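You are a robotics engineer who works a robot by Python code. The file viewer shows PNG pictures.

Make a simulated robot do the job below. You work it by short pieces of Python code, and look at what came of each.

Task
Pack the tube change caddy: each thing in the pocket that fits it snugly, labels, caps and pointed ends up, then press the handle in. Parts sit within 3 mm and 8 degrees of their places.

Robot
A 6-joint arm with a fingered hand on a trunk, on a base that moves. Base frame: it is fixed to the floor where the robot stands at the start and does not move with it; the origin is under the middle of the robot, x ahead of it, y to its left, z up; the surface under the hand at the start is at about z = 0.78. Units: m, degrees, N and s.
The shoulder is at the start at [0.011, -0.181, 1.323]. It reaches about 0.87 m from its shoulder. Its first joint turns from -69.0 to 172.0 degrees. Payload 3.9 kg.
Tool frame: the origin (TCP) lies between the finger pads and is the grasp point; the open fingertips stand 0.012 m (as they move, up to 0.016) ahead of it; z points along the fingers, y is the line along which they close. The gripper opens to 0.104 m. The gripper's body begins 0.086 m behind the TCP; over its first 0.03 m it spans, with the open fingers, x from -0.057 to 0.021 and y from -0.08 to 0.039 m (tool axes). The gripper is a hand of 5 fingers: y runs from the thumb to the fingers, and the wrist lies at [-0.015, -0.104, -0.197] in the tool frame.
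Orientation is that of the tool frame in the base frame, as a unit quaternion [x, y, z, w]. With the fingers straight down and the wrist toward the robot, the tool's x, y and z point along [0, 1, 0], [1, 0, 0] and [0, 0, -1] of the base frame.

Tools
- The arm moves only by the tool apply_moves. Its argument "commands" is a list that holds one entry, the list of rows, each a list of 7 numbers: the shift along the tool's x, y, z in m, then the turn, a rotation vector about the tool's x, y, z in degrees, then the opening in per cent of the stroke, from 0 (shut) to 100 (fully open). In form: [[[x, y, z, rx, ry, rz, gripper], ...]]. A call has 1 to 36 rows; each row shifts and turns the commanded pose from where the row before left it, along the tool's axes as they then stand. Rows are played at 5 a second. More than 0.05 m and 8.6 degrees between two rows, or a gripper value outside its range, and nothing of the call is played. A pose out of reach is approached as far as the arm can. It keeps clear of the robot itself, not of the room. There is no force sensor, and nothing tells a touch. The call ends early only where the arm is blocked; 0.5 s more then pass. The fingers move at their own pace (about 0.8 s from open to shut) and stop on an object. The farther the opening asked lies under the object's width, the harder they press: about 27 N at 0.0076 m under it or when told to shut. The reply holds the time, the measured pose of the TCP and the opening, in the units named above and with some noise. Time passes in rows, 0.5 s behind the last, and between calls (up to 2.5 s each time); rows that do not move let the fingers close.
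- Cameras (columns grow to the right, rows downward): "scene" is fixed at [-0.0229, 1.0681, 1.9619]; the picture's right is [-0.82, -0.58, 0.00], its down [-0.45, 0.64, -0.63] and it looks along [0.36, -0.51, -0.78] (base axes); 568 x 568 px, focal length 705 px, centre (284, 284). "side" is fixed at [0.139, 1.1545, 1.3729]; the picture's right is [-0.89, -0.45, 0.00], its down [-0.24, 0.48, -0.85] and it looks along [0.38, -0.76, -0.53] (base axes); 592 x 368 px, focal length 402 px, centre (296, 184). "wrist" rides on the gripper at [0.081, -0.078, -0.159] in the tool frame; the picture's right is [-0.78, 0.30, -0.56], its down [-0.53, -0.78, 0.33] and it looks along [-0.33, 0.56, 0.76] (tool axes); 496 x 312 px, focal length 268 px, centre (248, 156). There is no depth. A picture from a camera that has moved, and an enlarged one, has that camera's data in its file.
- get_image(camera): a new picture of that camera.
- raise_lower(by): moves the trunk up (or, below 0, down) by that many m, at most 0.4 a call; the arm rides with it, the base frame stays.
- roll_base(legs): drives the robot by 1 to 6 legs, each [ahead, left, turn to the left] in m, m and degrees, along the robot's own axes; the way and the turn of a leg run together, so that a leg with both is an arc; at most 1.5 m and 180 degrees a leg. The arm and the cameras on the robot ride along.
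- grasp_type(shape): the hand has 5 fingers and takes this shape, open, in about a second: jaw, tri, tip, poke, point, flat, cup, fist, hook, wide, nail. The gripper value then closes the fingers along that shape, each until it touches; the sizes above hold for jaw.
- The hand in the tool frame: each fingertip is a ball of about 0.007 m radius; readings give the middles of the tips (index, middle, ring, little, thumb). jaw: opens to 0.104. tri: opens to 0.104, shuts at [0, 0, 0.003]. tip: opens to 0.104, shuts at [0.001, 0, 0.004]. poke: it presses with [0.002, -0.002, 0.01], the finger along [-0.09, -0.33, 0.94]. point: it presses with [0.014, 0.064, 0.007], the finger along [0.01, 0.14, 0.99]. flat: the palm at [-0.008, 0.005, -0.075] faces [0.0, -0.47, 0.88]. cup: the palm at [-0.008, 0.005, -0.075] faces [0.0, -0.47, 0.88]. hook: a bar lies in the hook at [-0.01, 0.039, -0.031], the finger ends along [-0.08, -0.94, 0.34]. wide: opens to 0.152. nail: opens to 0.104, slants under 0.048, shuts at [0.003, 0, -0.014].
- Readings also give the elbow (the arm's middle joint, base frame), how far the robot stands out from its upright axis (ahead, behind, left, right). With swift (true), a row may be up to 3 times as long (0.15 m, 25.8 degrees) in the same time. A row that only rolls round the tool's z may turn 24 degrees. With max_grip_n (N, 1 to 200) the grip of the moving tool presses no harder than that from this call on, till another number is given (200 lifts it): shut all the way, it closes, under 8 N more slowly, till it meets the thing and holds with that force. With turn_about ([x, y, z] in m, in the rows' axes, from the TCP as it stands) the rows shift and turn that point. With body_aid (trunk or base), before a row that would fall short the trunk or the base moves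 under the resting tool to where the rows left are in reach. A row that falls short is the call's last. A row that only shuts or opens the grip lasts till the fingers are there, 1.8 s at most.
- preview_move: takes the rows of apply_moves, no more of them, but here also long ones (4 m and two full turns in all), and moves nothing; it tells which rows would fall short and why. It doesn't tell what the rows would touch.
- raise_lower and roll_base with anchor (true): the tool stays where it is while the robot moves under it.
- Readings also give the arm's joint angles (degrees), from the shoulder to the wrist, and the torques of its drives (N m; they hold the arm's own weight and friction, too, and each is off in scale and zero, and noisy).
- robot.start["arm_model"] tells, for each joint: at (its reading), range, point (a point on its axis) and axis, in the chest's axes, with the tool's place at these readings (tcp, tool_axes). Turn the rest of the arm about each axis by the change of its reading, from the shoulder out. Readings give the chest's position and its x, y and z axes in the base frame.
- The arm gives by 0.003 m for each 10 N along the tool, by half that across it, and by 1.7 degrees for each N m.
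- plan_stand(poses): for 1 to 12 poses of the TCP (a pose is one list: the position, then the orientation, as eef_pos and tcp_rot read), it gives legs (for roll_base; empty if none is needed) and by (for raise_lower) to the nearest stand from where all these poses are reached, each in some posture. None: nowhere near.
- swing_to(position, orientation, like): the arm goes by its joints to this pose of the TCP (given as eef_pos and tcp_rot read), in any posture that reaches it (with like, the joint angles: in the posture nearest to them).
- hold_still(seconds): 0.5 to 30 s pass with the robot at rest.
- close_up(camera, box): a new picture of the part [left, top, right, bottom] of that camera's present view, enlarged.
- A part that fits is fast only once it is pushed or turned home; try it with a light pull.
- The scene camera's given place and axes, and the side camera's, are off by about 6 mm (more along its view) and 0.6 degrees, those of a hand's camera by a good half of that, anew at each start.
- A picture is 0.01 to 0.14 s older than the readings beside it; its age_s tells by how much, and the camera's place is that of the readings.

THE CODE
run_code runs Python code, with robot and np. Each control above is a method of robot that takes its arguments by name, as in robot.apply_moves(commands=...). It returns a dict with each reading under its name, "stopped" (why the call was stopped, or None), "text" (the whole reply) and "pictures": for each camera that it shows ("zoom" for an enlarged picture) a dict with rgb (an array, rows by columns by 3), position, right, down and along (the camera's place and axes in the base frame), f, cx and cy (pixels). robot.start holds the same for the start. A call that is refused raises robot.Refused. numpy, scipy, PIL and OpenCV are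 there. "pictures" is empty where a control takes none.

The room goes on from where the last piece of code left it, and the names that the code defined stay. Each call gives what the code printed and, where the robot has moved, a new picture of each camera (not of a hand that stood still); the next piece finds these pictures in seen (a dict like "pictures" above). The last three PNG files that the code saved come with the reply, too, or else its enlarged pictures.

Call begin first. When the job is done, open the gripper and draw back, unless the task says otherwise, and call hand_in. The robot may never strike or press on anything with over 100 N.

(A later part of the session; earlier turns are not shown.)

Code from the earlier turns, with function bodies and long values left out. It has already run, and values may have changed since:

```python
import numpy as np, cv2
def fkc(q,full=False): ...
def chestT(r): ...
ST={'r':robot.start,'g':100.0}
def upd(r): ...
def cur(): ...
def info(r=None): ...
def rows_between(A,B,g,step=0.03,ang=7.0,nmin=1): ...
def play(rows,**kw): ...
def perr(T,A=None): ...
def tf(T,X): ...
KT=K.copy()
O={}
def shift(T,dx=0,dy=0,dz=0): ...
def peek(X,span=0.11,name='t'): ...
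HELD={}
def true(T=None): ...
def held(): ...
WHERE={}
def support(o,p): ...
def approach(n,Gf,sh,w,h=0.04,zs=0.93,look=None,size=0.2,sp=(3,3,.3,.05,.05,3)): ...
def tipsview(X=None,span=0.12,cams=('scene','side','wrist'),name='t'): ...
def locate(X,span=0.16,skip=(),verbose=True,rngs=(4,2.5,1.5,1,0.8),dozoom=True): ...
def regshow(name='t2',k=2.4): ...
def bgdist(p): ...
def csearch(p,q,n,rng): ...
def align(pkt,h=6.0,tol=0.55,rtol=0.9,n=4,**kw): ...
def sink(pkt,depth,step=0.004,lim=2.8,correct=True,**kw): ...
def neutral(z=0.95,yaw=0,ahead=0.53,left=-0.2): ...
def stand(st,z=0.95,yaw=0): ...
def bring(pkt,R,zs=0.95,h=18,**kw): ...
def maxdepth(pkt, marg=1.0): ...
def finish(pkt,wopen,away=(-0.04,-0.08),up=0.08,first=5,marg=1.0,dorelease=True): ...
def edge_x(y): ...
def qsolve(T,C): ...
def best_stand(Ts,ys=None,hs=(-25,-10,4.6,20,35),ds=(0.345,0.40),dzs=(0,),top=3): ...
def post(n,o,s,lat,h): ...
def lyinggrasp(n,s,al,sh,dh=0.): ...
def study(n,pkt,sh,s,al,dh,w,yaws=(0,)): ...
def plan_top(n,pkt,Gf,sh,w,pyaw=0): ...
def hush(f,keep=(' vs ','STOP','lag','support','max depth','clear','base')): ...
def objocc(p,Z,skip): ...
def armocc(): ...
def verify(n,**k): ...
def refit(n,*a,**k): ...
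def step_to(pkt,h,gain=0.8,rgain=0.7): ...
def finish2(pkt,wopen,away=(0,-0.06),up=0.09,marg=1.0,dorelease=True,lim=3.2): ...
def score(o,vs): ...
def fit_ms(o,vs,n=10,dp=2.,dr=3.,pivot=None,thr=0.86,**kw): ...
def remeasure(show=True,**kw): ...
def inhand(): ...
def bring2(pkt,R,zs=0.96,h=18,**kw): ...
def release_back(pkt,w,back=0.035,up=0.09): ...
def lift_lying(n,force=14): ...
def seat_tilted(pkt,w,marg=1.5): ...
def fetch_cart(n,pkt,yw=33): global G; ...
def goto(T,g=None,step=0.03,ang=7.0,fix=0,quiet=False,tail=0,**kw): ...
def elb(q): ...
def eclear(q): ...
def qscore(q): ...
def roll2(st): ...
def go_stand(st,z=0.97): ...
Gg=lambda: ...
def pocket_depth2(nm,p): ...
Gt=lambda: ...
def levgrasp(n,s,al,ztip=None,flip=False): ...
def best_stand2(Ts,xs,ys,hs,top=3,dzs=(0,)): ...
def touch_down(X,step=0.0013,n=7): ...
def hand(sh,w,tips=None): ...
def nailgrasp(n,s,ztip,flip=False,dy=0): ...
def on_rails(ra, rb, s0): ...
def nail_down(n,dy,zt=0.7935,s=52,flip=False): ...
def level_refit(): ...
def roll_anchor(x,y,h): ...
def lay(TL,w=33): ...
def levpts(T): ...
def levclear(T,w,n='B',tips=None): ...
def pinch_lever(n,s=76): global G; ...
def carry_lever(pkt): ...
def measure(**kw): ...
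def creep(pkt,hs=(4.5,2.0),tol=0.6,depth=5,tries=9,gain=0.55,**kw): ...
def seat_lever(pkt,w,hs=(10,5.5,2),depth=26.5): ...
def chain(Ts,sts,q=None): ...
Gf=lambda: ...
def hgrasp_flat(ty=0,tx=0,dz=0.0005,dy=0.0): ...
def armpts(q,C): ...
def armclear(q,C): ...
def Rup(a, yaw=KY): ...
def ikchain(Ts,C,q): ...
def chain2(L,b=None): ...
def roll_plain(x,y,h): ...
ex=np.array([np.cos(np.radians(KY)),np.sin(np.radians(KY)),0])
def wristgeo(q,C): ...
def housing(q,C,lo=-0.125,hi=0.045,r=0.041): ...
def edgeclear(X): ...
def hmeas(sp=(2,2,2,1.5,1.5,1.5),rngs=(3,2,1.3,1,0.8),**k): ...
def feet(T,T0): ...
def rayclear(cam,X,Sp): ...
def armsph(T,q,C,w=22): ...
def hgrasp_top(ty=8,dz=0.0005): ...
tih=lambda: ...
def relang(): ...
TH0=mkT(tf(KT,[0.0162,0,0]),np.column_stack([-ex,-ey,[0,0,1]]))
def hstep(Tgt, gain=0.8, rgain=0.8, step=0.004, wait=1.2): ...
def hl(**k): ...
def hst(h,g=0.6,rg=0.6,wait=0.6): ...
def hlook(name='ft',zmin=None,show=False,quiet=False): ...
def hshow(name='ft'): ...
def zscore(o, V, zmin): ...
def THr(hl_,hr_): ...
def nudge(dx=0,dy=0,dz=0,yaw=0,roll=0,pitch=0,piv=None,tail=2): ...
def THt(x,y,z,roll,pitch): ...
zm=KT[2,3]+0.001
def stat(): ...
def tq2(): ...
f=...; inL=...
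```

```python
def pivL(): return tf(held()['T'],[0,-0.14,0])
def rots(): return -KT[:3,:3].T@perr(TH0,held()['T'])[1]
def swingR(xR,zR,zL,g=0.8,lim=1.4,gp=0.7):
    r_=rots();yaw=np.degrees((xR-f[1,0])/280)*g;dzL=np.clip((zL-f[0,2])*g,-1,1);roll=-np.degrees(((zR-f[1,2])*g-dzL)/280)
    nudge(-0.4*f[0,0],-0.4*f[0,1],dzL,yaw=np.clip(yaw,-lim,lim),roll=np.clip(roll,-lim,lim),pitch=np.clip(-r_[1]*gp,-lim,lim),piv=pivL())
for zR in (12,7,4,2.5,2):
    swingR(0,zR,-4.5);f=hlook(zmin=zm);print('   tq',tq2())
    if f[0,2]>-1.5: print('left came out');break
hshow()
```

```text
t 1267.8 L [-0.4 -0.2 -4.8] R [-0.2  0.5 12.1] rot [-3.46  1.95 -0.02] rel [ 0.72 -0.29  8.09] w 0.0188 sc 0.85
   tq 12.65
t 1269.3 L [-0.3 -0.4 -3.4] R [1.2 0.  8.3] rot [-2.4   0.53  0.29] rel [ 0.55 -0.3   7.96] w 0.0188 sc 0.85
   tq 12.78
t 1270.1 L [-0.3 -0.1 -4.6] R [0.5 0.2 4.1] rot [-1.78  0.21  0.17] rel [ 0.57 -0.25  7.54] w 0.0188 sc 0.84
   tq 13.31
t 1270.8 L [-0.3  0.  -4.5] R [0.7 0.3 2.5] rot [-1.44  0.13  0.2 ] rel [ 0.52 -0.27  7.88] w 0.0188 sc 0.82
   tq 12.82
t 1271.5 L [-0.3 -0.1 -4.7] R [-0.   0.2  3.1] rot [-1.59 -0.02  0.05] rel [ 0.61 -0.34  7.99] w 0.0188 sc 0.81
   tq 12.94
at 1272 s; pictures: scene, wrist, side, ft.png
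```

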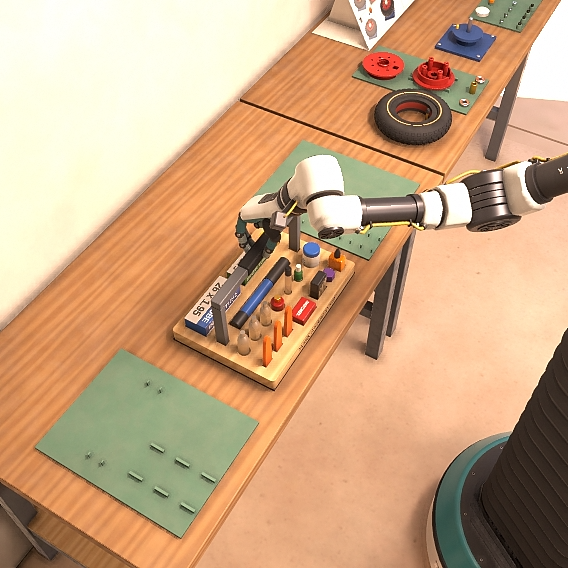

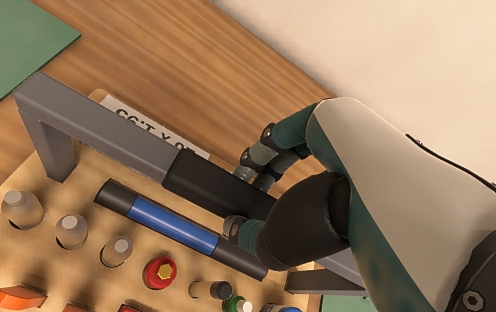

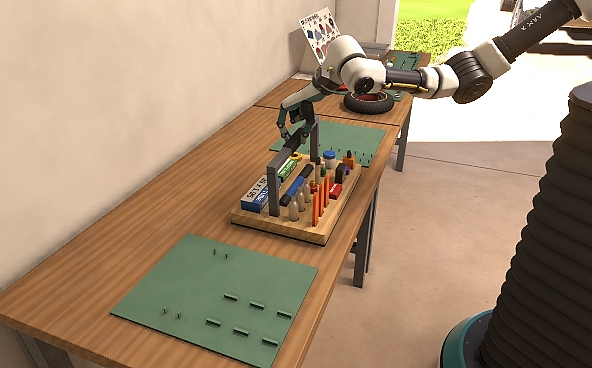

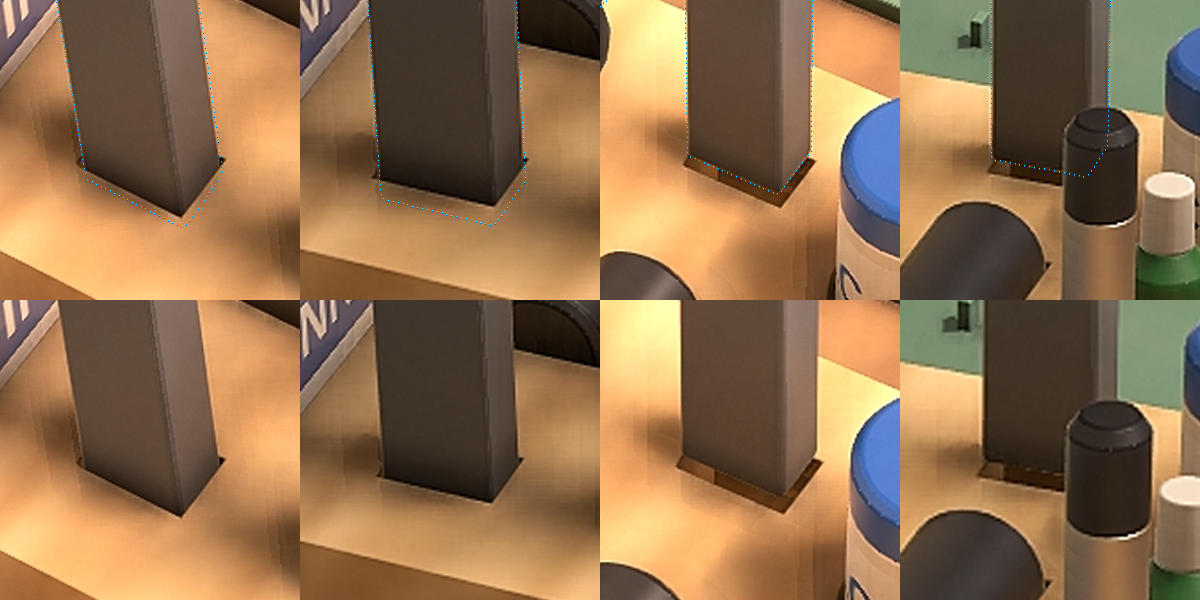

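```python
inR=False
for att in range(3):
    for i in range(8):
        if abs(f[1,0]+0.15)<0.35 and f[1,2]<1.5: break
        swingR(-0.15,1.0,-4.7,g=0.7);f=hlook(zmin=zm)
    else: print('not centred');break
    n=0
    for i in range(4):
        nudge(0,0,0,roll=np.degrees(1.3/280),piv=pivL());n+=1;f=hlook(zmin=zm);print('   down',tq2())
        if f[1,2]<-1.6: inR=True;break
        if abs(f[1,0])>1.0: break
    if inR: break
    nudge(0,0,0,roll=-np.degrees(n*1.3/280),piv=pivL());f=hlook(zmin=zm)
hshow();print(inR)
```

```text
t 1272.2 L [-0.3  0.  -4.8] R [-0.3  0.3  1.7] rot [-1.34 -0.07  0.01] rel [ 0.66 -0.34  7.77] w 0.0188 sc 0.8
t 1272.9 L [-0.3  0.  -3.9] R [0.  0.3 1.4] rot [-1.08 -0.15  0.07] rel [ 0.55 -0.34  8.18] w 0.0188 sc 0.81
t 1273.6 L [-0.4  0.2 -4.6] R [ 0.8  0.4 -0.3] rot [-0.89  0.09  0.23] rel [ 0.44 -0.12  7.99] w 0.0188 sc 0.82
   down 13.32
t 1274.3 L [-0.4  0.3 -4.7] R [-0.4  0.5 -1.3] rot [-0.71  0.21  0.01] rel [ 0.59 -0.29  8.17] w 0.0188 sc 0.83
   down 13.49
t 1275.0 L [-0.3  0.2 -4.6] R [ 0.3  0.4 -3.1] rot [-0.3   0.    0.13] rel [ 0.42 -0.13  8.04] w 0.0188 sc 0.81
   down 14.11
True
at 1275 s; pictures: scene, wrist, side, ft.png
```

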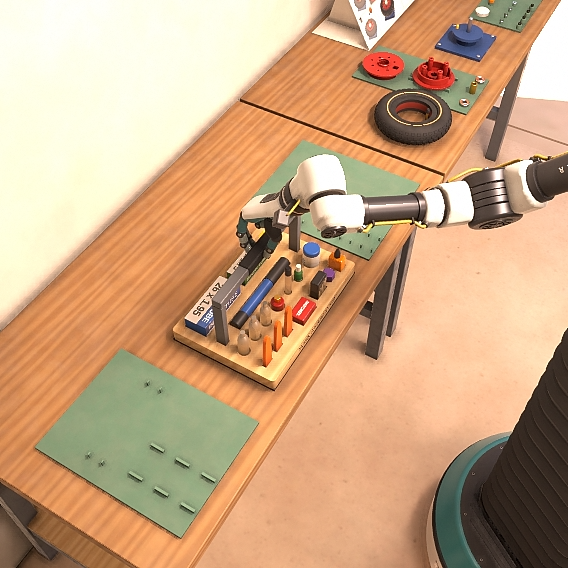

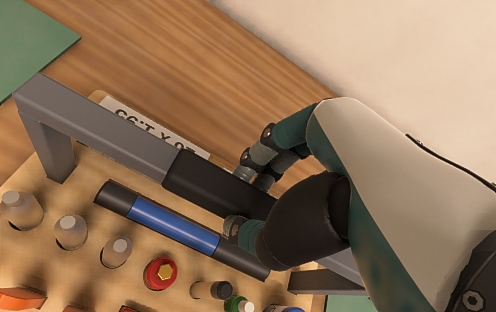

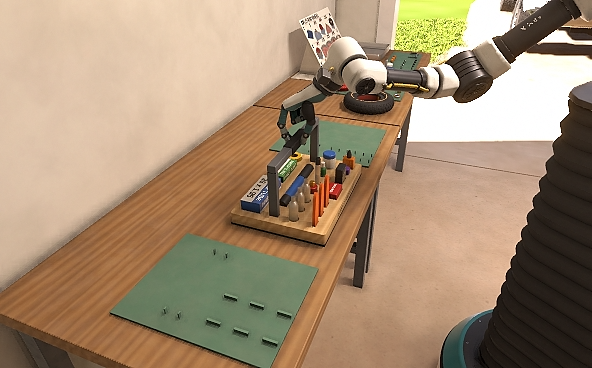

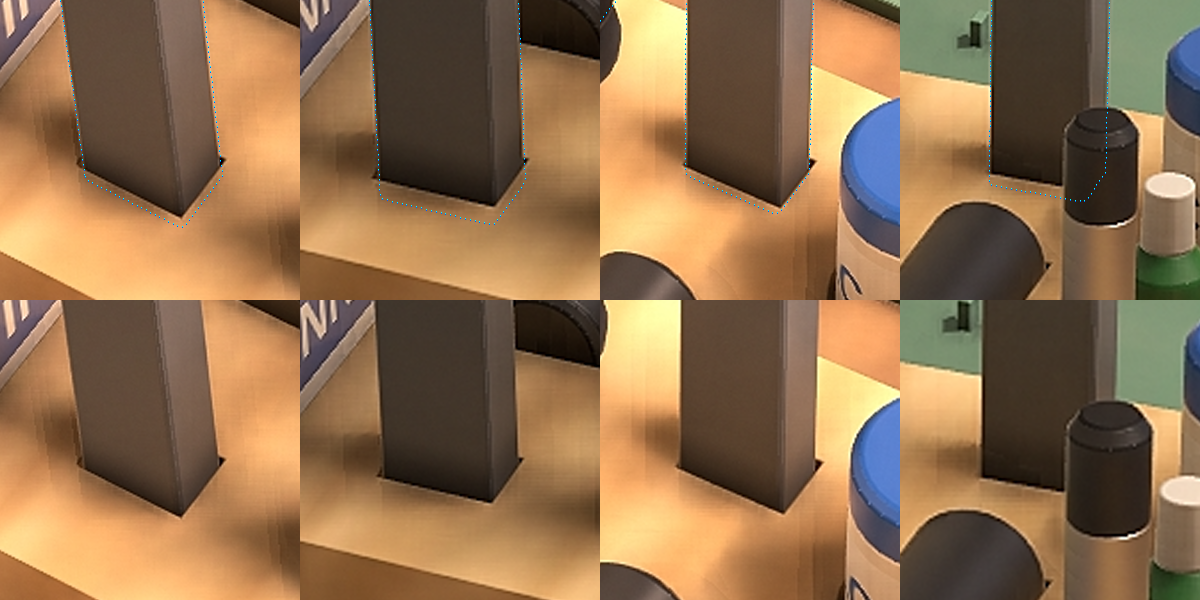

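```python
z0c=ST['cmd'][2,3];z0h=f[:,2].mean()
for i in range(11):
    r_=rots();nudge(0,0,-2.5,roll=-0.6*r_[0],pitch=-0.5*r_[1],piv=held()['T'][:3,3]);f=hlook(zmin=zm)
    lag=(f[:,2].mean()-z0h)-(ST['cmd'][2,3]-z0c)*1000;print('   lag',round(lag,1),'tq',ST['r']['joint torques'][:4],'E',np.round(ST['E'][:3]*(1000 if np.abs(ST['E'][:3]).max()<0.05 else 1),1))
    if lag>2.2: break
hshow();v=peek(tf(held()['T'],[0,0,0.135]),0.09,'tp')
```

```text
t 1275.9 L [-0.4  0.2 -6.5] R [ 0.3  0.4 -5.4] rot [-0.23  0.28  0.13] rel [0.46 0.08 7.93] w 0.0188 sc 0.81
   lag 0.4 tq [9.29, 13.43, 0.15, 5.9] E [0.7 0.3 1.5]
t 1276.8 L [-0.3  0.2 -8.1] R [ 0.3  0.4 -8. ] rot [-0.01  0.03  0.12] rel [ 0.42 -0.05  7.77] w 0.0188 sc 0.83
   lag 0.7 tq [9.29, 14.35, 0.01, 5.74] E [ 0.4 -0.1  1.6]
t 1277.7 L [ -0.3   0.1 -12. ] R [ -0.2   0.3 -11.1] rot [-0.18 -0.29  0.01] rel [ 0.52 -0.37  7.96] w 0.0188 sc 0.79
   lag -0.3 tq [9.05, 14.12, -0.03, 5.82] E [-0.4  0.2  0.8]
t 1278.6 L [ -0.3   0.1 -13.3] R [  0.1   0.3 -13. ] rot [-0.06  0.21  0.09] rel [ 0.41 -0.11  8.23] w 0.0188 sc 0.81
   lag 0.6 tq [9.65, 12.99, 0.11, 5.75] E [0.4 0.1 1.5]
t 1279.5 L [ -0.3   0.1 -16. ] R [ -0.2   0.3 -16.7] rot [ 0.13 -0.07  0.01] rel [ 0.45 -0.35  8.04] w 0.0188 sc 0.82
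   lag -0.0 tq [9.11, 13.76, -0.05, 5.63] E [-0.1 -0.2  0.9]
t 1280.4 L [ -0.3   0.1 -18.6] R [ -0.2   0.3 -18.3] rot [-0.07 -0.05  0.01] rel [ 0.45 -0.33  8.23] w 0.0188 sc 0.82
   lag 0.3 tq [9.35, 13.19, 0.18, 5.94] E [-0.1  0.   1.2]
t 1281.4 L [ -0.3   0.1 -21. ] R [ -0.2   0.3 -21.8] rot [ 0.17 -0.07  0.02] rel [ 0.45 -0.29  8.  ] w 0.0188 sc 0.86
   lag -0.1 tq [9.46, 13.04, 0.1, 5.58] E [-0.2 -0.5  0.7]
t 1282.3 L [ -0.6   0.4 -24.4] R [ -0.5   0.6 -24.3] rot [-0.    0.29  0.01] rel [ 0.5  -0.03  8.15] w 0.0188 sc 0.79
   lag -0.5 tq [9.47, 13.31, -0.03, 5.88] E [0.1 0.1 0.6]
t 1283.2 L [ -0.5   0.4 -25.8] R [ -0.5   0.6 -26.2] rot [0.09 0.2  0.01] rel [ 0.46 -0.08  8.01] w 0.0188 sc 0.83
   lag 0.3 tq [8.84, 12.15, 0.08, 5.39] E [0.3 0.1 1.4]
t 1284.1 L [ -0.3   0.3 -25.7] R [ -0.2   0.5 -26.2] rot [ 0.09 -0.14  0.02] rel [0.52 0.16 7.89] w 0.0185 sc 0.84
   lag 2.9 tq [6.85, 10.64, -0.03, 4.23] E [-0.2 -0.3  3.3]
at 1284 s; pictures: scene, wrist, side, ft.png, tp.png
```

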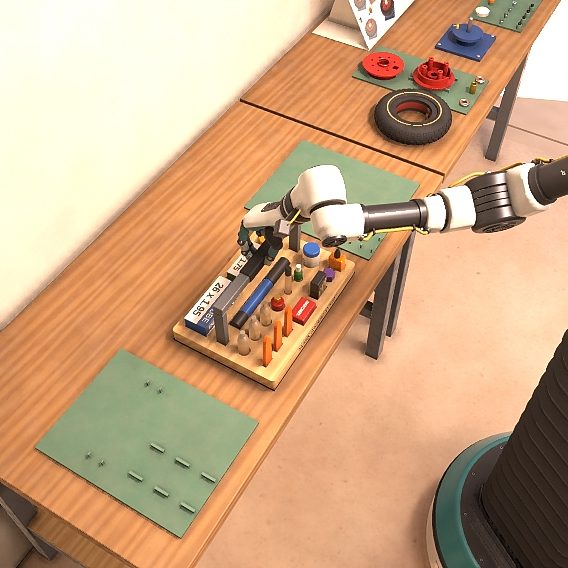

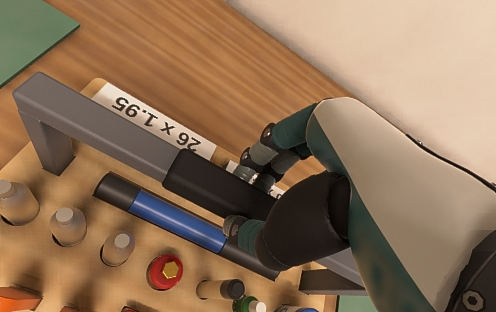

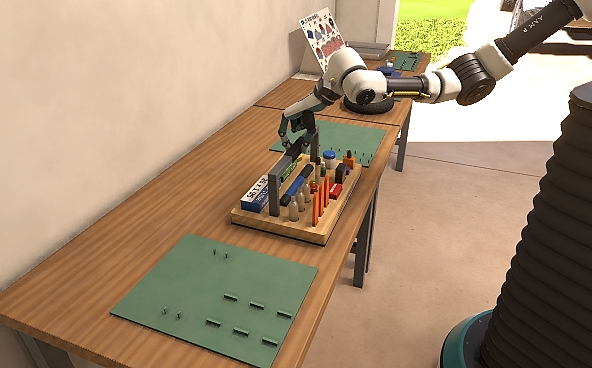

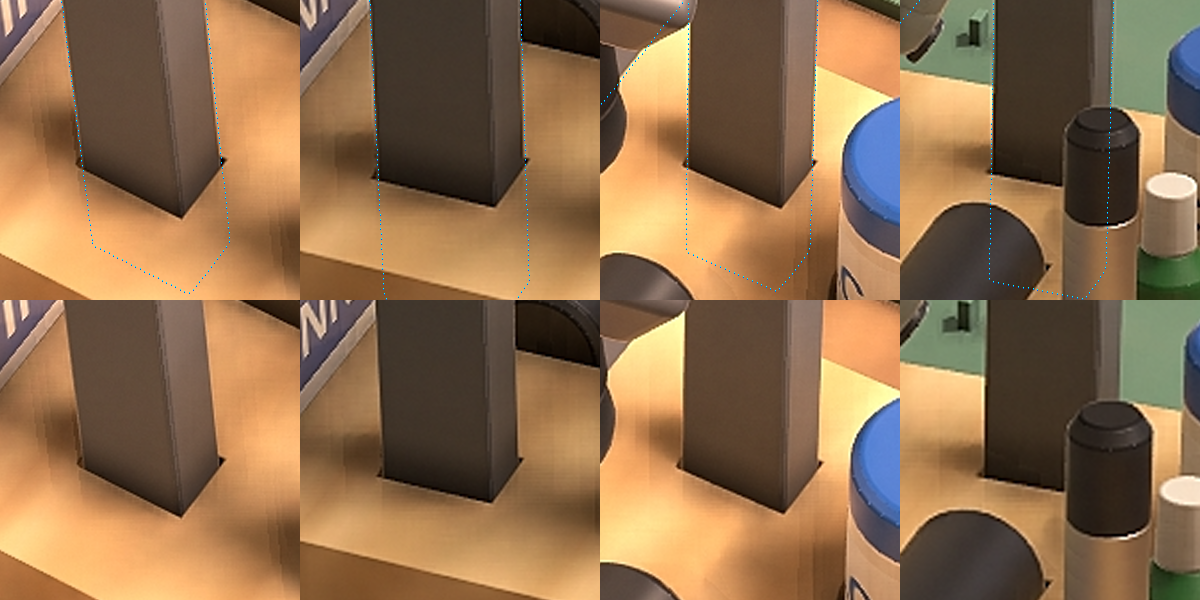

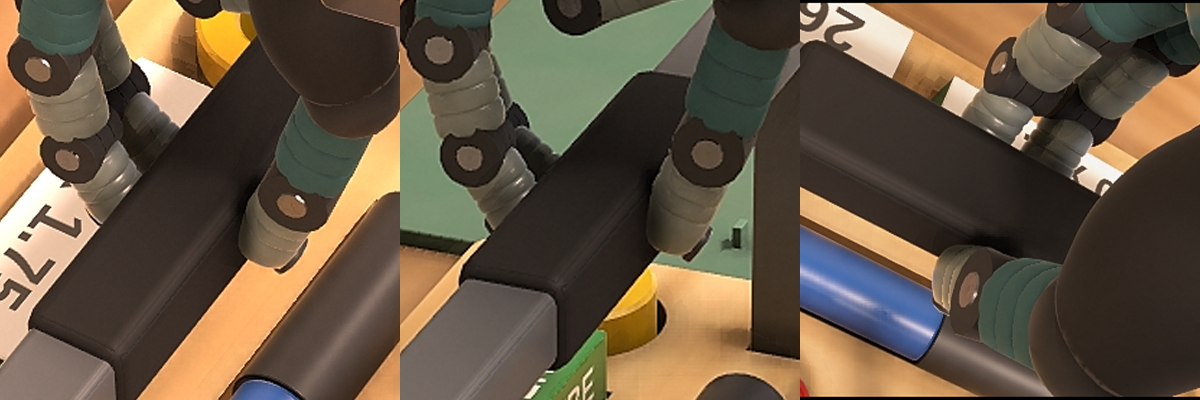

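```python
for i in range(4):
    nudge(0,0,-2.0);f=hlook(zmin=zm)
    lag=(f[:,2].mean()-z0h)-(ST['cmd'][2,3]-z0c)*1000;print('   lag',round(lag,1),'tq',ST['r']['joint torques'][:4],'E',np.round(ST['E'][:3]*(1000 if np.abs(ST['E'][:3]).max()<0.05 else 1),1),'tips',np.round(tf(np.linalg.inv(held()['T'])@true(),ST['r']['fingertips'])[[0,1,4],2]*1000,1))
upd(robot.hold_still(seconds=1.5));f=hlook(zmin=zm);print(ST['r']['joint torques'])
hshow();v=peek(tf(held()['T'],[0,0,0.135]),0.09,'tp')
```

```text
t 1284.8 L [ -0.2  -0.  -25.4] R [ -0.2   0.2 -25.8] rot [0.08 0.28 0.  ] rel [0.62 0.64 8.05] w 0.0184 sc 0.83
   lag 5.2 tq [6.25, 9.22, 0.03, 2.68] E [ 0.9 -0.2  5.7] tips [132.4 129.7 132.4]
t 1285.5 L [ -0.2  -0.  -25.4] R [ -0.2   0.2 -25.8] rot [0.09 0.28 0.  ] rel [0.65 0.66 8.08] w 0.0184 sc 0.82
   lag 7.2 tq [5.52, 9.48, 0.2, 2.62] E [ 0.9 -0.2  7.8] tips [132.5 131.4 132.5]
Traceback (most recent call last):
  File "code166", line 2, in <module>
    nudge(0,0,-2.0);f=hlook(zmin=zm)
    ~~~~~^^^^^^^^^^
  File "code158", line 6, in nudge
    goto(mkT(piv-Rr@piv+(dx*ex+dy*ey+[0,0,dz])/1000,Rr)@ST['cmd'],quiet=True,step=0.002,ang=0.7,tail=tail)
    ~~~~^^^^^^^^^^^^^^^^^^^^^^^^^^^^^^^^^^^^^^^^^^^^^^^^^^^^^^^^^^^^^^^^^^^^^^^^^^^^^^^^^^^^^^^^^^^^^^^^^^
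RuntimeError: short move [ 0.3 -0.1 -9. ] [-0.3  0.6 -0.1]
time_s: 1286.2
eef_pos: [0.5411, 0.3528, 0.9247]
tcp_rot: [0.672, 0.737, 0.051, -0.049]
gripper_width: 0.0185
shape: tri
fingertips: [[0.0084, 0.0173, 0.0044], [-0.0099, 0.0171, 0.0029], [-0.0242, -0.0044, -0.0645], [-0.0374, -0.0048, -0.0698], [0.0, -0.017, 0.0028]]
joint angles: [23.3, 32.6, 0.0, 73.4, 7.1, -68.0, 51.7]
joint torques: [4.75, 8.68, -0.01, 1.85, 0.1, -0.35, -0.14]
elbow: [0.1965, 0.1135, 1.0729]
joints allow a turn about the tool's z of: [60.0, -80.0]
trunk travel left (down, up): [-0.421, 0.037]
robot x, y, heading: [-0.1873, 0.1618, 60.5]
stands out: [0.566, 0.296, 0.284, 0.603]
chest position: [-0.2032, 0.1343, 1.3185]
chest axes: [[0.4926, 0.8702, -0.0039], [-0.8702, 0.4926, 0.0024], [0.004, 0.0022, 1.0]]
at 1286 s; pictures: scene, wrist, side, 3374_zoom.png, 3375_zoom.png, 3376_zoom.png
```

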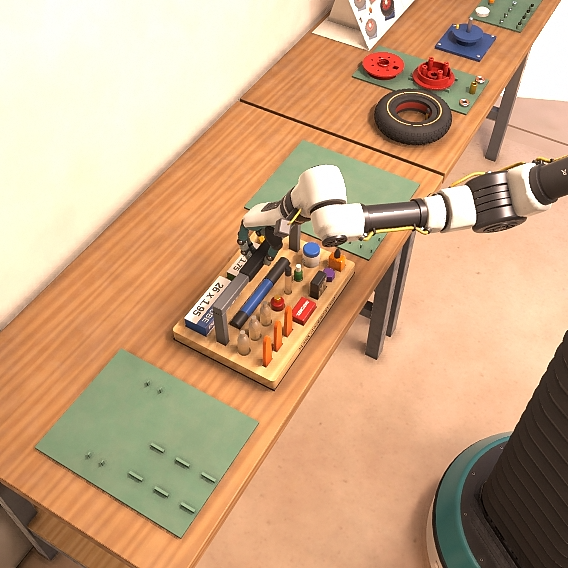

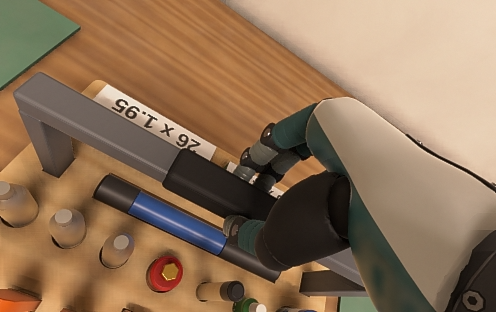

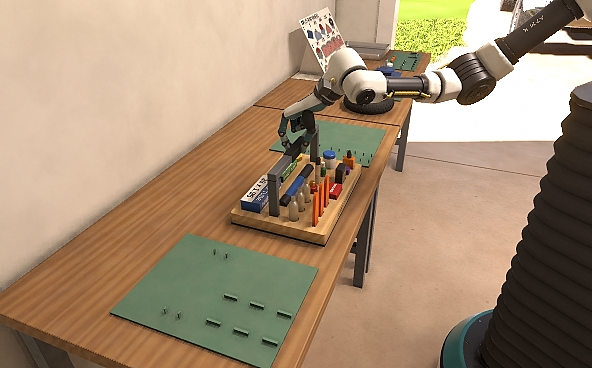

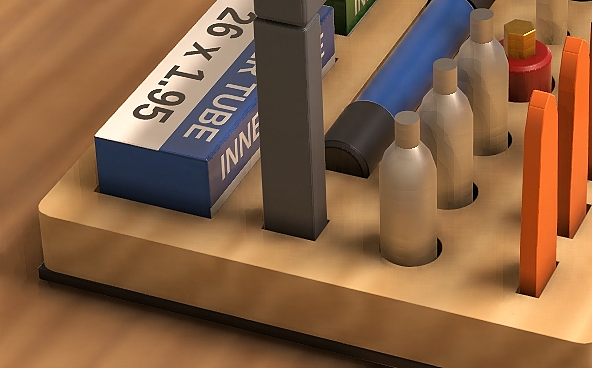

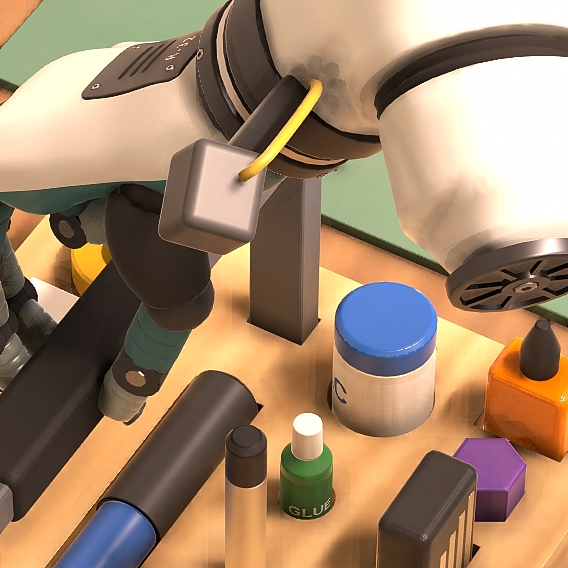

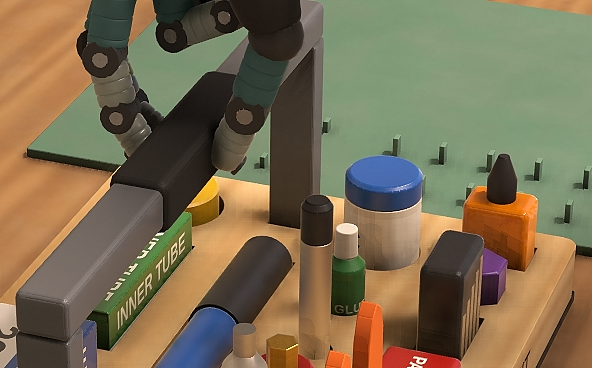

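```python
def JzT():
    q=np.array(ST['r']['joint angles'],float);C=chestT(ST['r']);p0=(C@fkc(q))[:3,3];J_=[]
    for i in range(7):
        q2=q.copy();q2[i]+=0.1;J_.append(((C@fkc(q2))[:3,3]-p0)/np.radians(0.1))
    return np.array(J_)
Jv=JzT();print(np.round(Jv,3));tq_free=np.array([9.3,13.3,0.05,5.78]);
def force(): 
    d=np.array(ST['r']['joint torques'][:4])-tq_free;a=Jv[[0,1,3],2];return round(float(-a@d[[0,1,3]]/(a@a)),1)
upd(robot.hold_still(seconds=1));print('force up on hand',force(),'lag',perr(ST['cmd'])[0]);f=hlook(zmin=zm)
def zmove(dz,tail=2):
    T=shift(ST['cmd'],dz=dz/1000);play(rows_between(ST['cmd'],T,ST['g'],step=0.002)+[[0,0,0,0,0,0,ST['g']]]*tail);ST['cmd']=T
print('cmd z',ST['cmd'][2,3],'read',cur()[2,3])
```

```text
[[ 0.193  0.341  0.517]
 [ 0.42  -0.4    0.331]
 [ 0.     0.     0.   ]
 [-0.032  0.263  0.358]
 [-0.132  0.126 -0.103]
 [ 0.099  0.171  0.099]
 [ 0.009  0.035  0.014]]
force up on hand 10.3 lag [-1.2 -0.2 -1.1]
t 1287.2 L [ -0.2   0.1 -25.3] R [ -0.2   0.3 -25.8] rot [0.11 0.29 0.  ] rel [0.7  0.79 8.09] w 0.019 sc 0.83
cmd z 0.9247 read 0.9258
at 1287 s; pictures: scene, wrist, side, 3385_zoom.png, 3386_zoom.png, 3387_zoom.png
```

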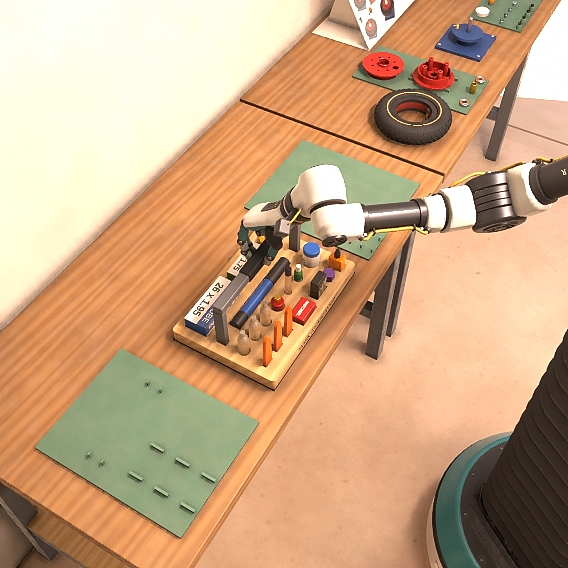

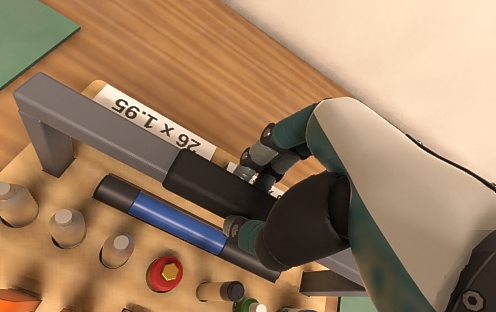

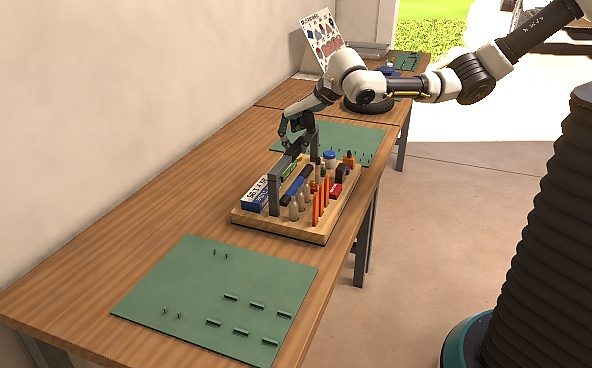

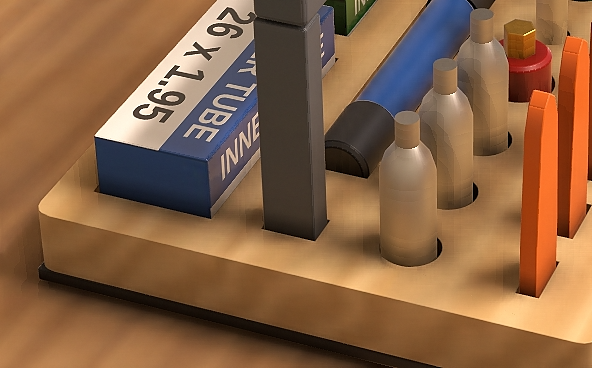

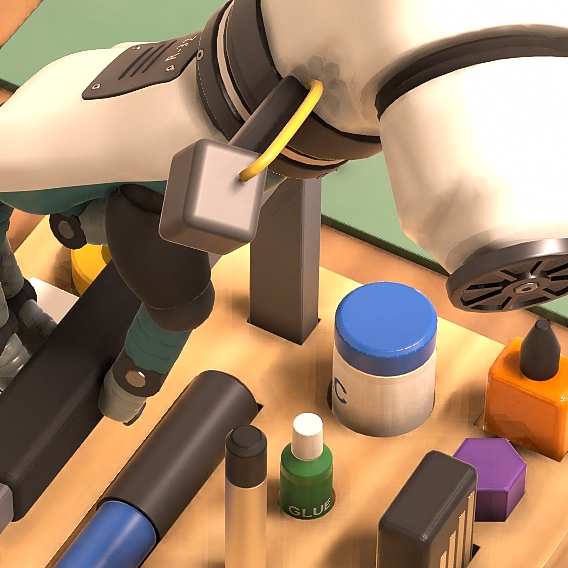

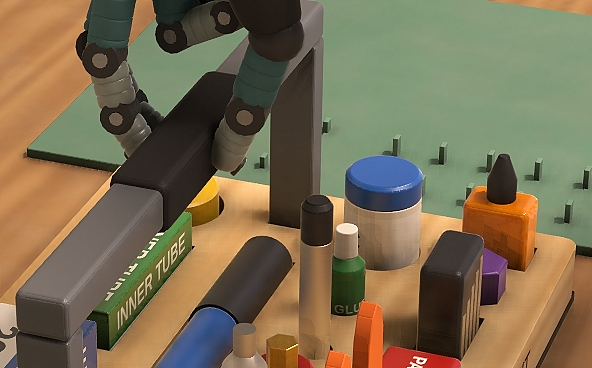

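```python
ST['cmd']=shift(ST['cmd'],dz=-0.009);zb=f[:,2].mean()
for i in range(8):
    zmove(2);f=hlook(zmin=zm);print('   cmd',round(ST['cmd'][2,3]*1000,1),'read',round(cur()[2,3]*1000,1),'F',force(),'rise',round(f[:,2].mean()-zb,1))
    if f[:,2].mean()-zb>1.5 or force()<-9: break
hshow()
```

```text
t 1287.9 L [ -0.2   0.  -25.4] R [ -0.1   0.2 -25.9] rot [0.12 0.28 0.01] rel [0.61 0.58 8.09] w 0.019 sc 0.82
   cmd 917.7 read 926.0 F 8.2 rise -0.1
t 1288.7 L [ -0.2   0.1 -25.2] R [ -0.2   0.3 -25.9] rot [0.12 0.28 0.01] rel [0.59 0.54 8.02] w 0.019 sc 0.83
   cmd 919.7 read 926.2 F 5.5 rise 0.0
t 1289.4 L [ -0.3   0.1 -25.3] R [ -0.2   0.3 -25.8] rot [0.11 0.29 0.  ] rel [0.6  0.47 7.98] w 0.019 sc 0.83
   cmd 921.7 read 926.3 F 5.0 rise -0.0
t 1290.1 L [ -0.2   0.  -25.3] R [ -0.2   0.2 -25.8] rot [0.1  0.26 0.  ] rel [0.56 0.3  7.93] w 0.0188 sc 0.83
   cmd 923.7 read 925.0 F 3.4 rise 0.0
t 1290.8 L [ -0.2   0.1 -25.3] R [ -0.2   0.3 -25.8] rot [0.11 0.27 0.01] rel [0.42 0.27 7.89] w 0.0188 sc 0.84
   cmd 925.7 read 925.2 F 1.1 rise 0.0
t 1291.5 L [ -0.2   0.1 -25.3] R [ -0.2   0.3 -25.8] rot [0.1  0.29 0.  ] rel [0.41 0.18 7.86] w 0.019 sc 0.83
   cmd 927.7 read 925.5 F -1.2 rise -0.0
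t 1292.3 L [ -0.3   0.1 -25.2] R [ -0.2   0.3 -25.9] rot [0.15 0.3  0.01] rel [0.34 0.08 7.75] w 0.0191 sc 0.8
   cmd 929.7 read 926.2 F -3.4 rise -0.0
t 1293.0 L [ -0.3   0.1 -25.2] R [ -0.2   0.3 -26. ] rot [0.16 0.3  0.  ] rel [ 0.44 -0.    7.71] w 0.0192 sc 0.81
   cmd 931.7 read 926.4 F -5.2 rise -0.0
at 1293 s; pictures: scene, wrist, side, ft.png
```

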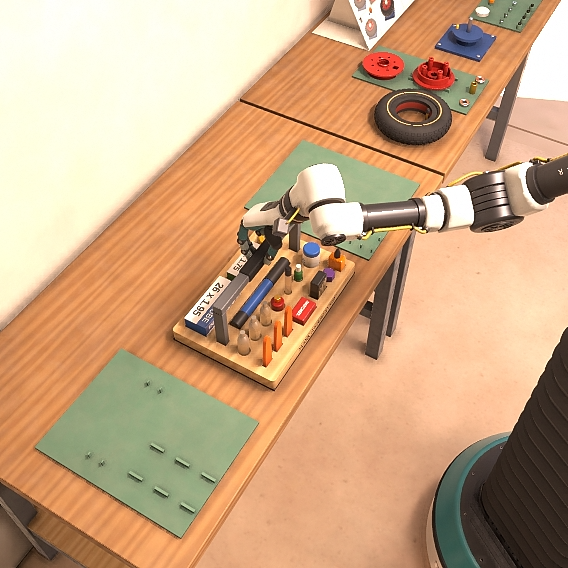

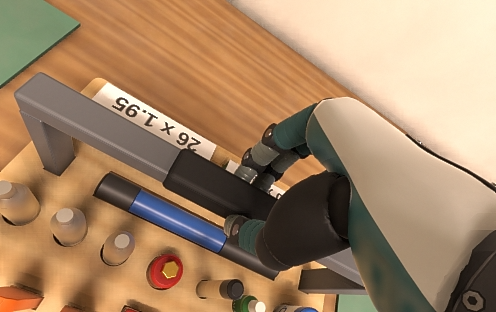

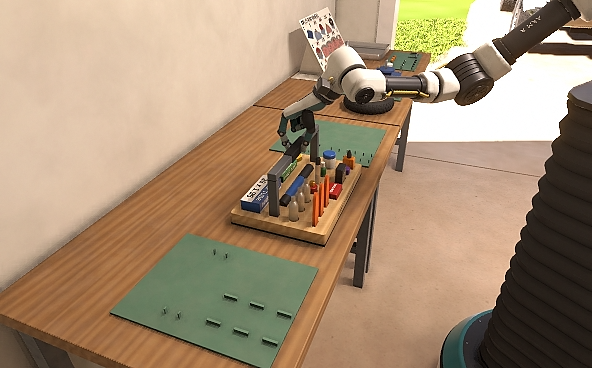

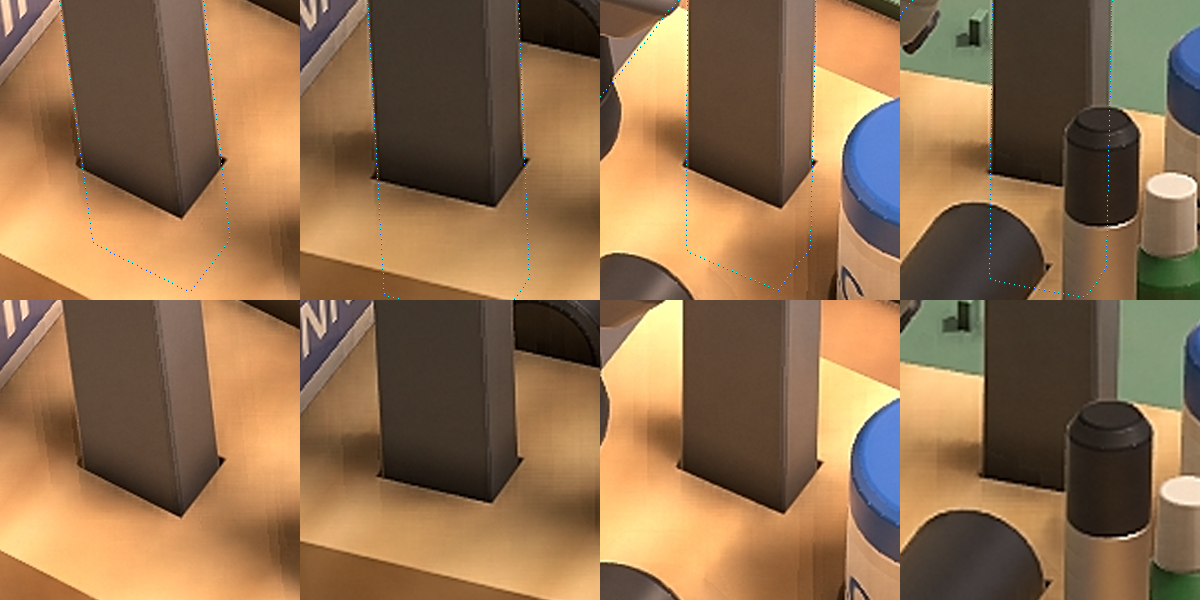

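```python
zmove(-5.5);f=hlook(zmin=zm);print('F',force())
def xmove(dx):
    T=shift(ST['cmd'],*(ex*dx/1000));play(rows_between(ST['cmd'],T,ST['g'],step=0.001)+[[0,0,0,0,0,0,ST['g']]]*3);ST['cmd']=T
for dx in (-2,4,-2):
    xmove(dx);f=hlook(zmin=zm);print('   read-cmd',np.round(-perr(ST['cmd'])[0],1),'bar x',round(tf(np.linalg.inv(KT)@held()['T'],[0,0,0.131])[0]*1000,2),ST['r']['joint torques'])
hshow()
```

```text
t 1294.1 L [ -0.2   0.  -25.3] R [ -0.2   0.2 -25.9] rot [0.11 0.27 0.  ] rel [0.52 0.24 7.96] w 0.0191 sc 0.83
F 0.3
t 1295.2 L [ -0.2   0.1 -25.3] R [ -0.2   0.3 -25.8] rot [0.11 0.27 0.01] rel [0.54 0.35 7.95] w 0.0191 sc 0.82
   read-cmd [ 1.8  0.4 -0.2] bar x 16.62 [8.18, 12.02, -0.05, 6.32, -0.73, -0.07, -0.06]
t 1296.7 L [ -0.7   2.  -25.6] R [  3.8   2.3 -32. ] rot [1.31 0.46 0.93] rel [-0.36  0.43  6.72] w 0.0192 sc 0.75
   read-cmd [-1.7  0.1 -0.2] bar x 18.79 [10.22, 15.21, 0.16, 6.18, -1.59, 0.7, 0.03]
t 1297.8 L [ -0.2   0.  -25.3] R [ -0.2   0.2 -25.8] rot [0.1  0.28 0.01] rel [0.5  0.31 7.88] w 0.0192 sc 0.82
   read-cmd [ 0.2  0.3 -0.1] bar x 16.64 [10.01, 14.51, 0.06, 7.18, -1.33, 0.66, 0.11]
at 1298 s; pictures: scene, wrist, side, ft.png
```

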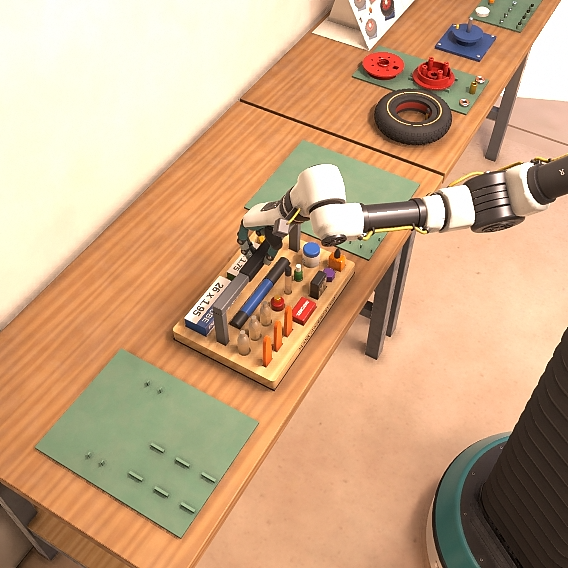

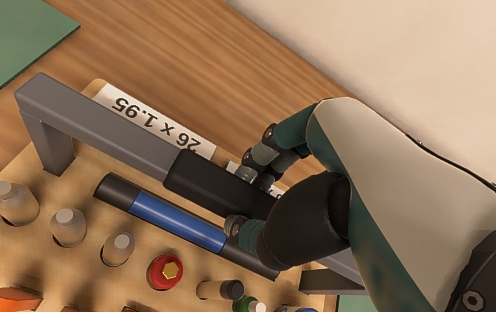

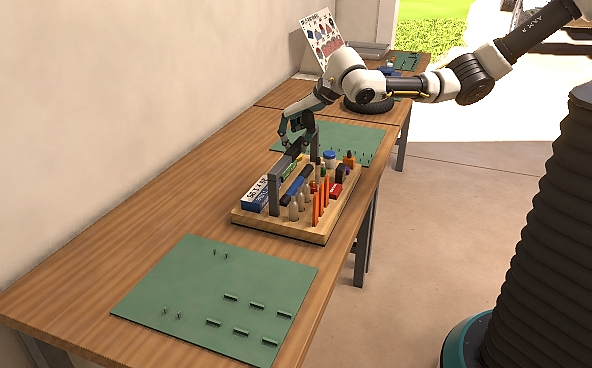

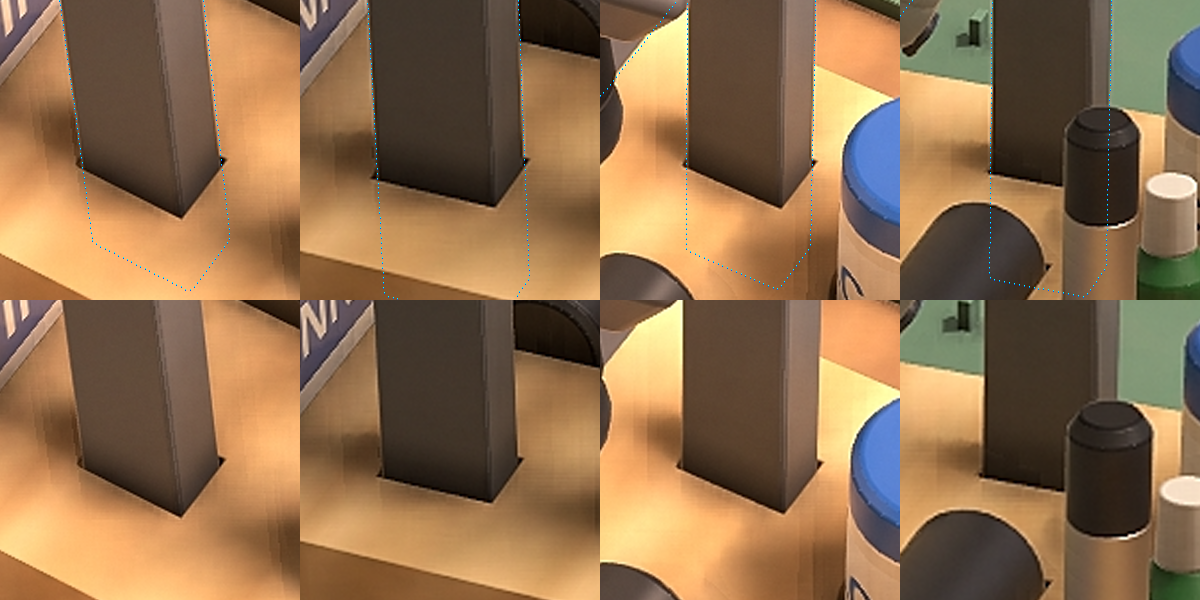

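```python
Tfix=held()['T'].copy()
def hfix(**k):
    HELD['rel']=np.linalg.inv(true())@Tfix;hush(locate,())(tf(Tfix,[0,0,0.05]),0.25,skip=['handle'],dozoom=False,verbose=False);HELD['rel']=np.linalg.inv(true())@Tfix;return hlook(zmin=zm,**k)
zc=ST['cmd'][2,3];done=0
for dz in (-5,-4,-3,-3):
    T=shift(ST['cmd'],dz=dz/1000);r=play(rows_between(ST['cmd'],T,ST['g'],step=0.002)+[[0,0,0,0,0,0,ST['g']]]*2);ST['cmd']=T
    print('cmd',round(T[2,3]*1000,1),'read',round(cur()[2,3]*1000,1),'F',force(),r.get('stopped'),r.get('cut short'))
    if r.get('stopped') or r.get('cut short'): break
ST['E'][2]+=0  # keep
Tc=ST['cmd'].copy();ST['cmd']=cur();ST['E']=np.zeros(6);f=hfix(show=True);ST['cmd']=Tc
print(ST['r']['text'][-300:])
```

```text
cmd 921.2 read 925.3 F 3.7 None None
cmd 917.2 read 924.9 F 7.9 None None
cmd 914.2 read 924.5 F 11.1 None None
cmd 911.2 read 924.2 F 14.4 None None
t 1301.6 L [ -0.2   0.  -25.3] R [ -0.2   0.2 -25.9] rot [0.11 0.28 0.  ] rel [0.58 0.97 8.29] w 0.0198 sc 0.82
n about the tool's z of: [60.0, -80.0]
trunk travel left (down, up): [-0.421, 0.037]
robot x, y, heading: [-0.1873, 0.1618, 60.5]
stands out: [0.566, 0.296, 0.284, 0.603]
chest position: [-0.2046, 0.134, 1.3179]
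chest axes: [[0.4926, 0.8703, -0.0031], [-0.8703, 0.4926, 0.0015], [0.0028, 0.002, 1.0]]
at 1302 s; pictures: scene, wrist, side, ft.png
```

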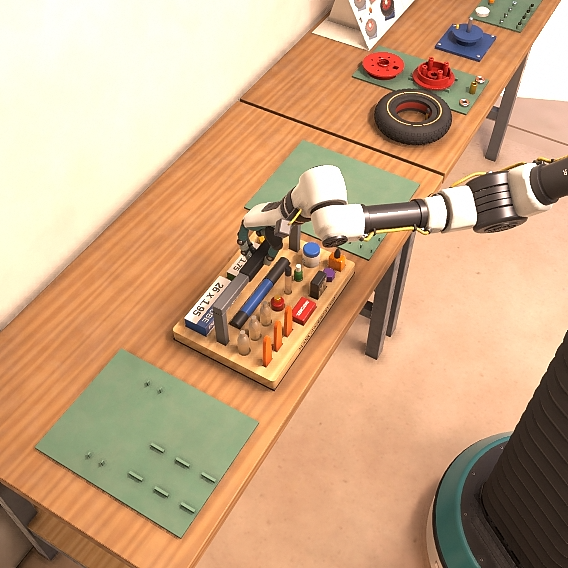

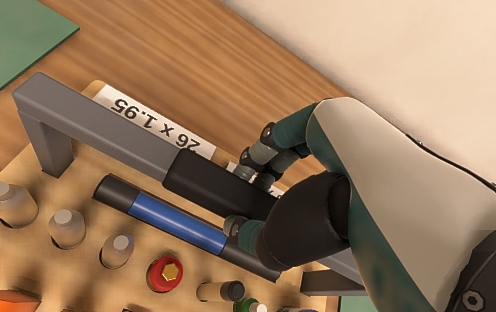

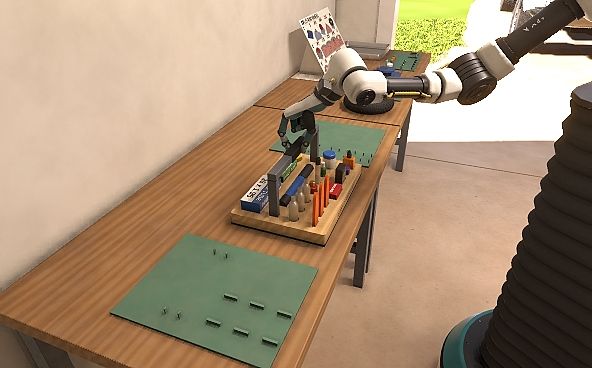

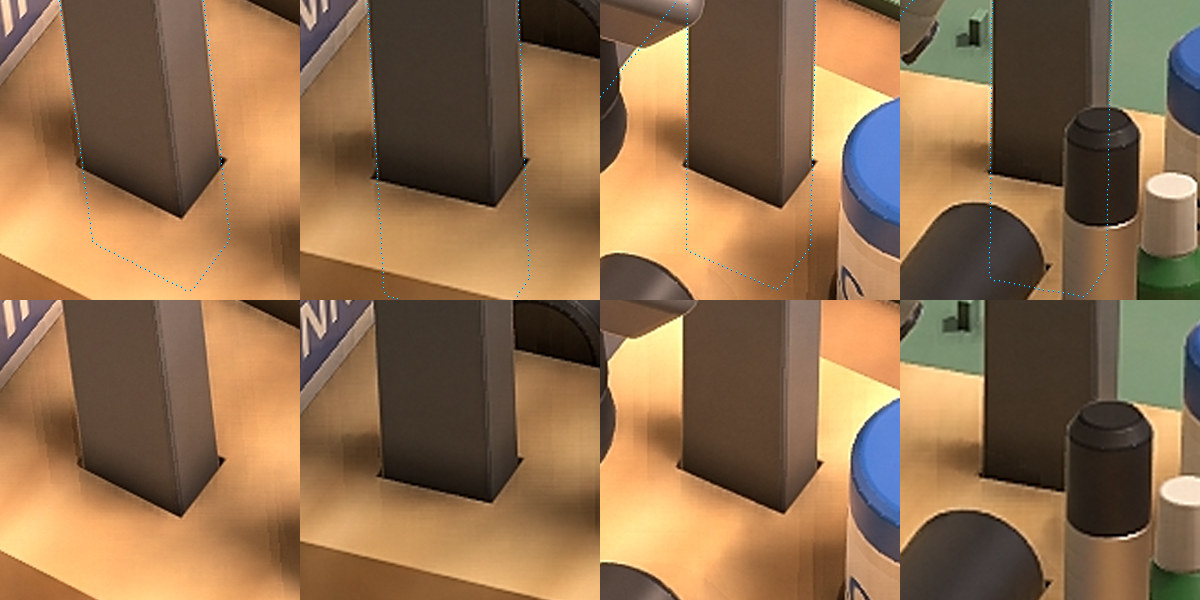

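```python
zmove(14);print(force(),np.round(perr(ST['cmd'])[0],1))
play([[0,0,0,0,0,0,g_/1.04] for g_ in (20,28,36,44,50)]+[[0,0,0,0,0,0,50/1.04]]*3);ST['g']=50/1.04;HELD.clear();O['handle']['T']=Tfix.copy()
goto(shift(ST['cmd'],dz=0.05),quiet=True,step=0.008);goto(shift(ST['cmd'],dz=0.05),quiet=True,step=0.02,tail=1);info()
ST['E']=np.zeros(6)
for n in WHERE:
    try: hush(verify,(' vs ',))(n,wrist=False,show=False)
    except Exception as e: print(n,'ERR',e)
```

```text
0.2 [-0.2  0.2 -0.7]
t 1309.0 p [0.5429, 0.3531, 1.026] q [0.673, 0.736, 0.046, -0.052] w 0.0484 J [28.5, 37.8, 0.0, 84.0, 12.0, -83.7, 50.2] base [-0.1873, 0.1618, 60.5] chest [-0.1991, 0.1359, 1.3178]
pump vs pump: xy [-0.7  0.7] above seat 0.2 (rim -12.4) rot [-0.3 -0.  -0.3]
tube20 vs tube20: xy [ 0.1 -0.8] above seat -0.5 (rim -27.4) rot [ 0.3  0.3 -0.2]
tape vs tape: xy [1.3 0.5] above seat 0.2 (rim -9.0) rot [0.2 0.2 0. ]
tube26 vs tube26: xy [-0.5 -0.1] above seat -0.1 (rim -27.0) rot [0.1 0.2 0. ]
patch vs patch: xy [-0.1 -0.2] above seat 1.0 (rim -11.5) rot [ 0.2  1.  -0.8]
multi vs multi: xy [-0.5 -0.7] above seat -0.8 (rim -27.7) rot [-0.1  0.5  0.9]
hex vs hex: xy [-1.1 -1.1] above seat 0.2 (rim -18.0) rot [-0.5  0.4 -0.6]
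oil vs oil: xy [-1.3  1.7] above seat 0.5 (rim -26.4) rot [0.4 0.3 2.2]
infl vs infl: xy [0.5 0.4] above seat 0.1 (rim -16.4) rot [ 0.6  0.1 -0. ]
gauge vs gauge: xy [0.1 0.2] above seat 0.2 (rim -26.7) rot [ 0.4  0.2 -0. ]
c0 vs co3: xy [ 0.8 -0.7] above seat 0.4 (rim -26.5) rot [0.  0.1 0. ]
c1 vs co2: xy [1.  0.1] above seat 0.4 (rim -26.5) rot [0.3 0.  0. ]
c2 vs co1: xy [ 1.1 -0.3] above seat 0.4 (rim -26.5) rot [ 0.2  0.  -0. ]
glue vs glue: xy [-0.3  0.4] above seat -0.3 (rim -25.1) rot [ 0.1  0.2 -0. ]
talc vs talc: xy [-0.5 -0.8] above seat -0.3 (rim -28.8) rot [-0.1  0.3  0. ]
B vs lev1: xy [-0.2  0.2] above seat -0.0 (rim -27.8) rot [0.7 0.3 0.1]
C vs lev2: xy [-0.1  1.1] above seat -0.0 (rim -27.8) rot [1.2 0.6 2.1]
A vs lev3: xy [0.2 1.5] above seat -0.0 (rim -27.8) rot [0.7 0.4 1.3]
at 1309 s; pictures: scene, wrist, side, 3552_zoom.png, 3553_zoom.png, 3554_zoom.png
```

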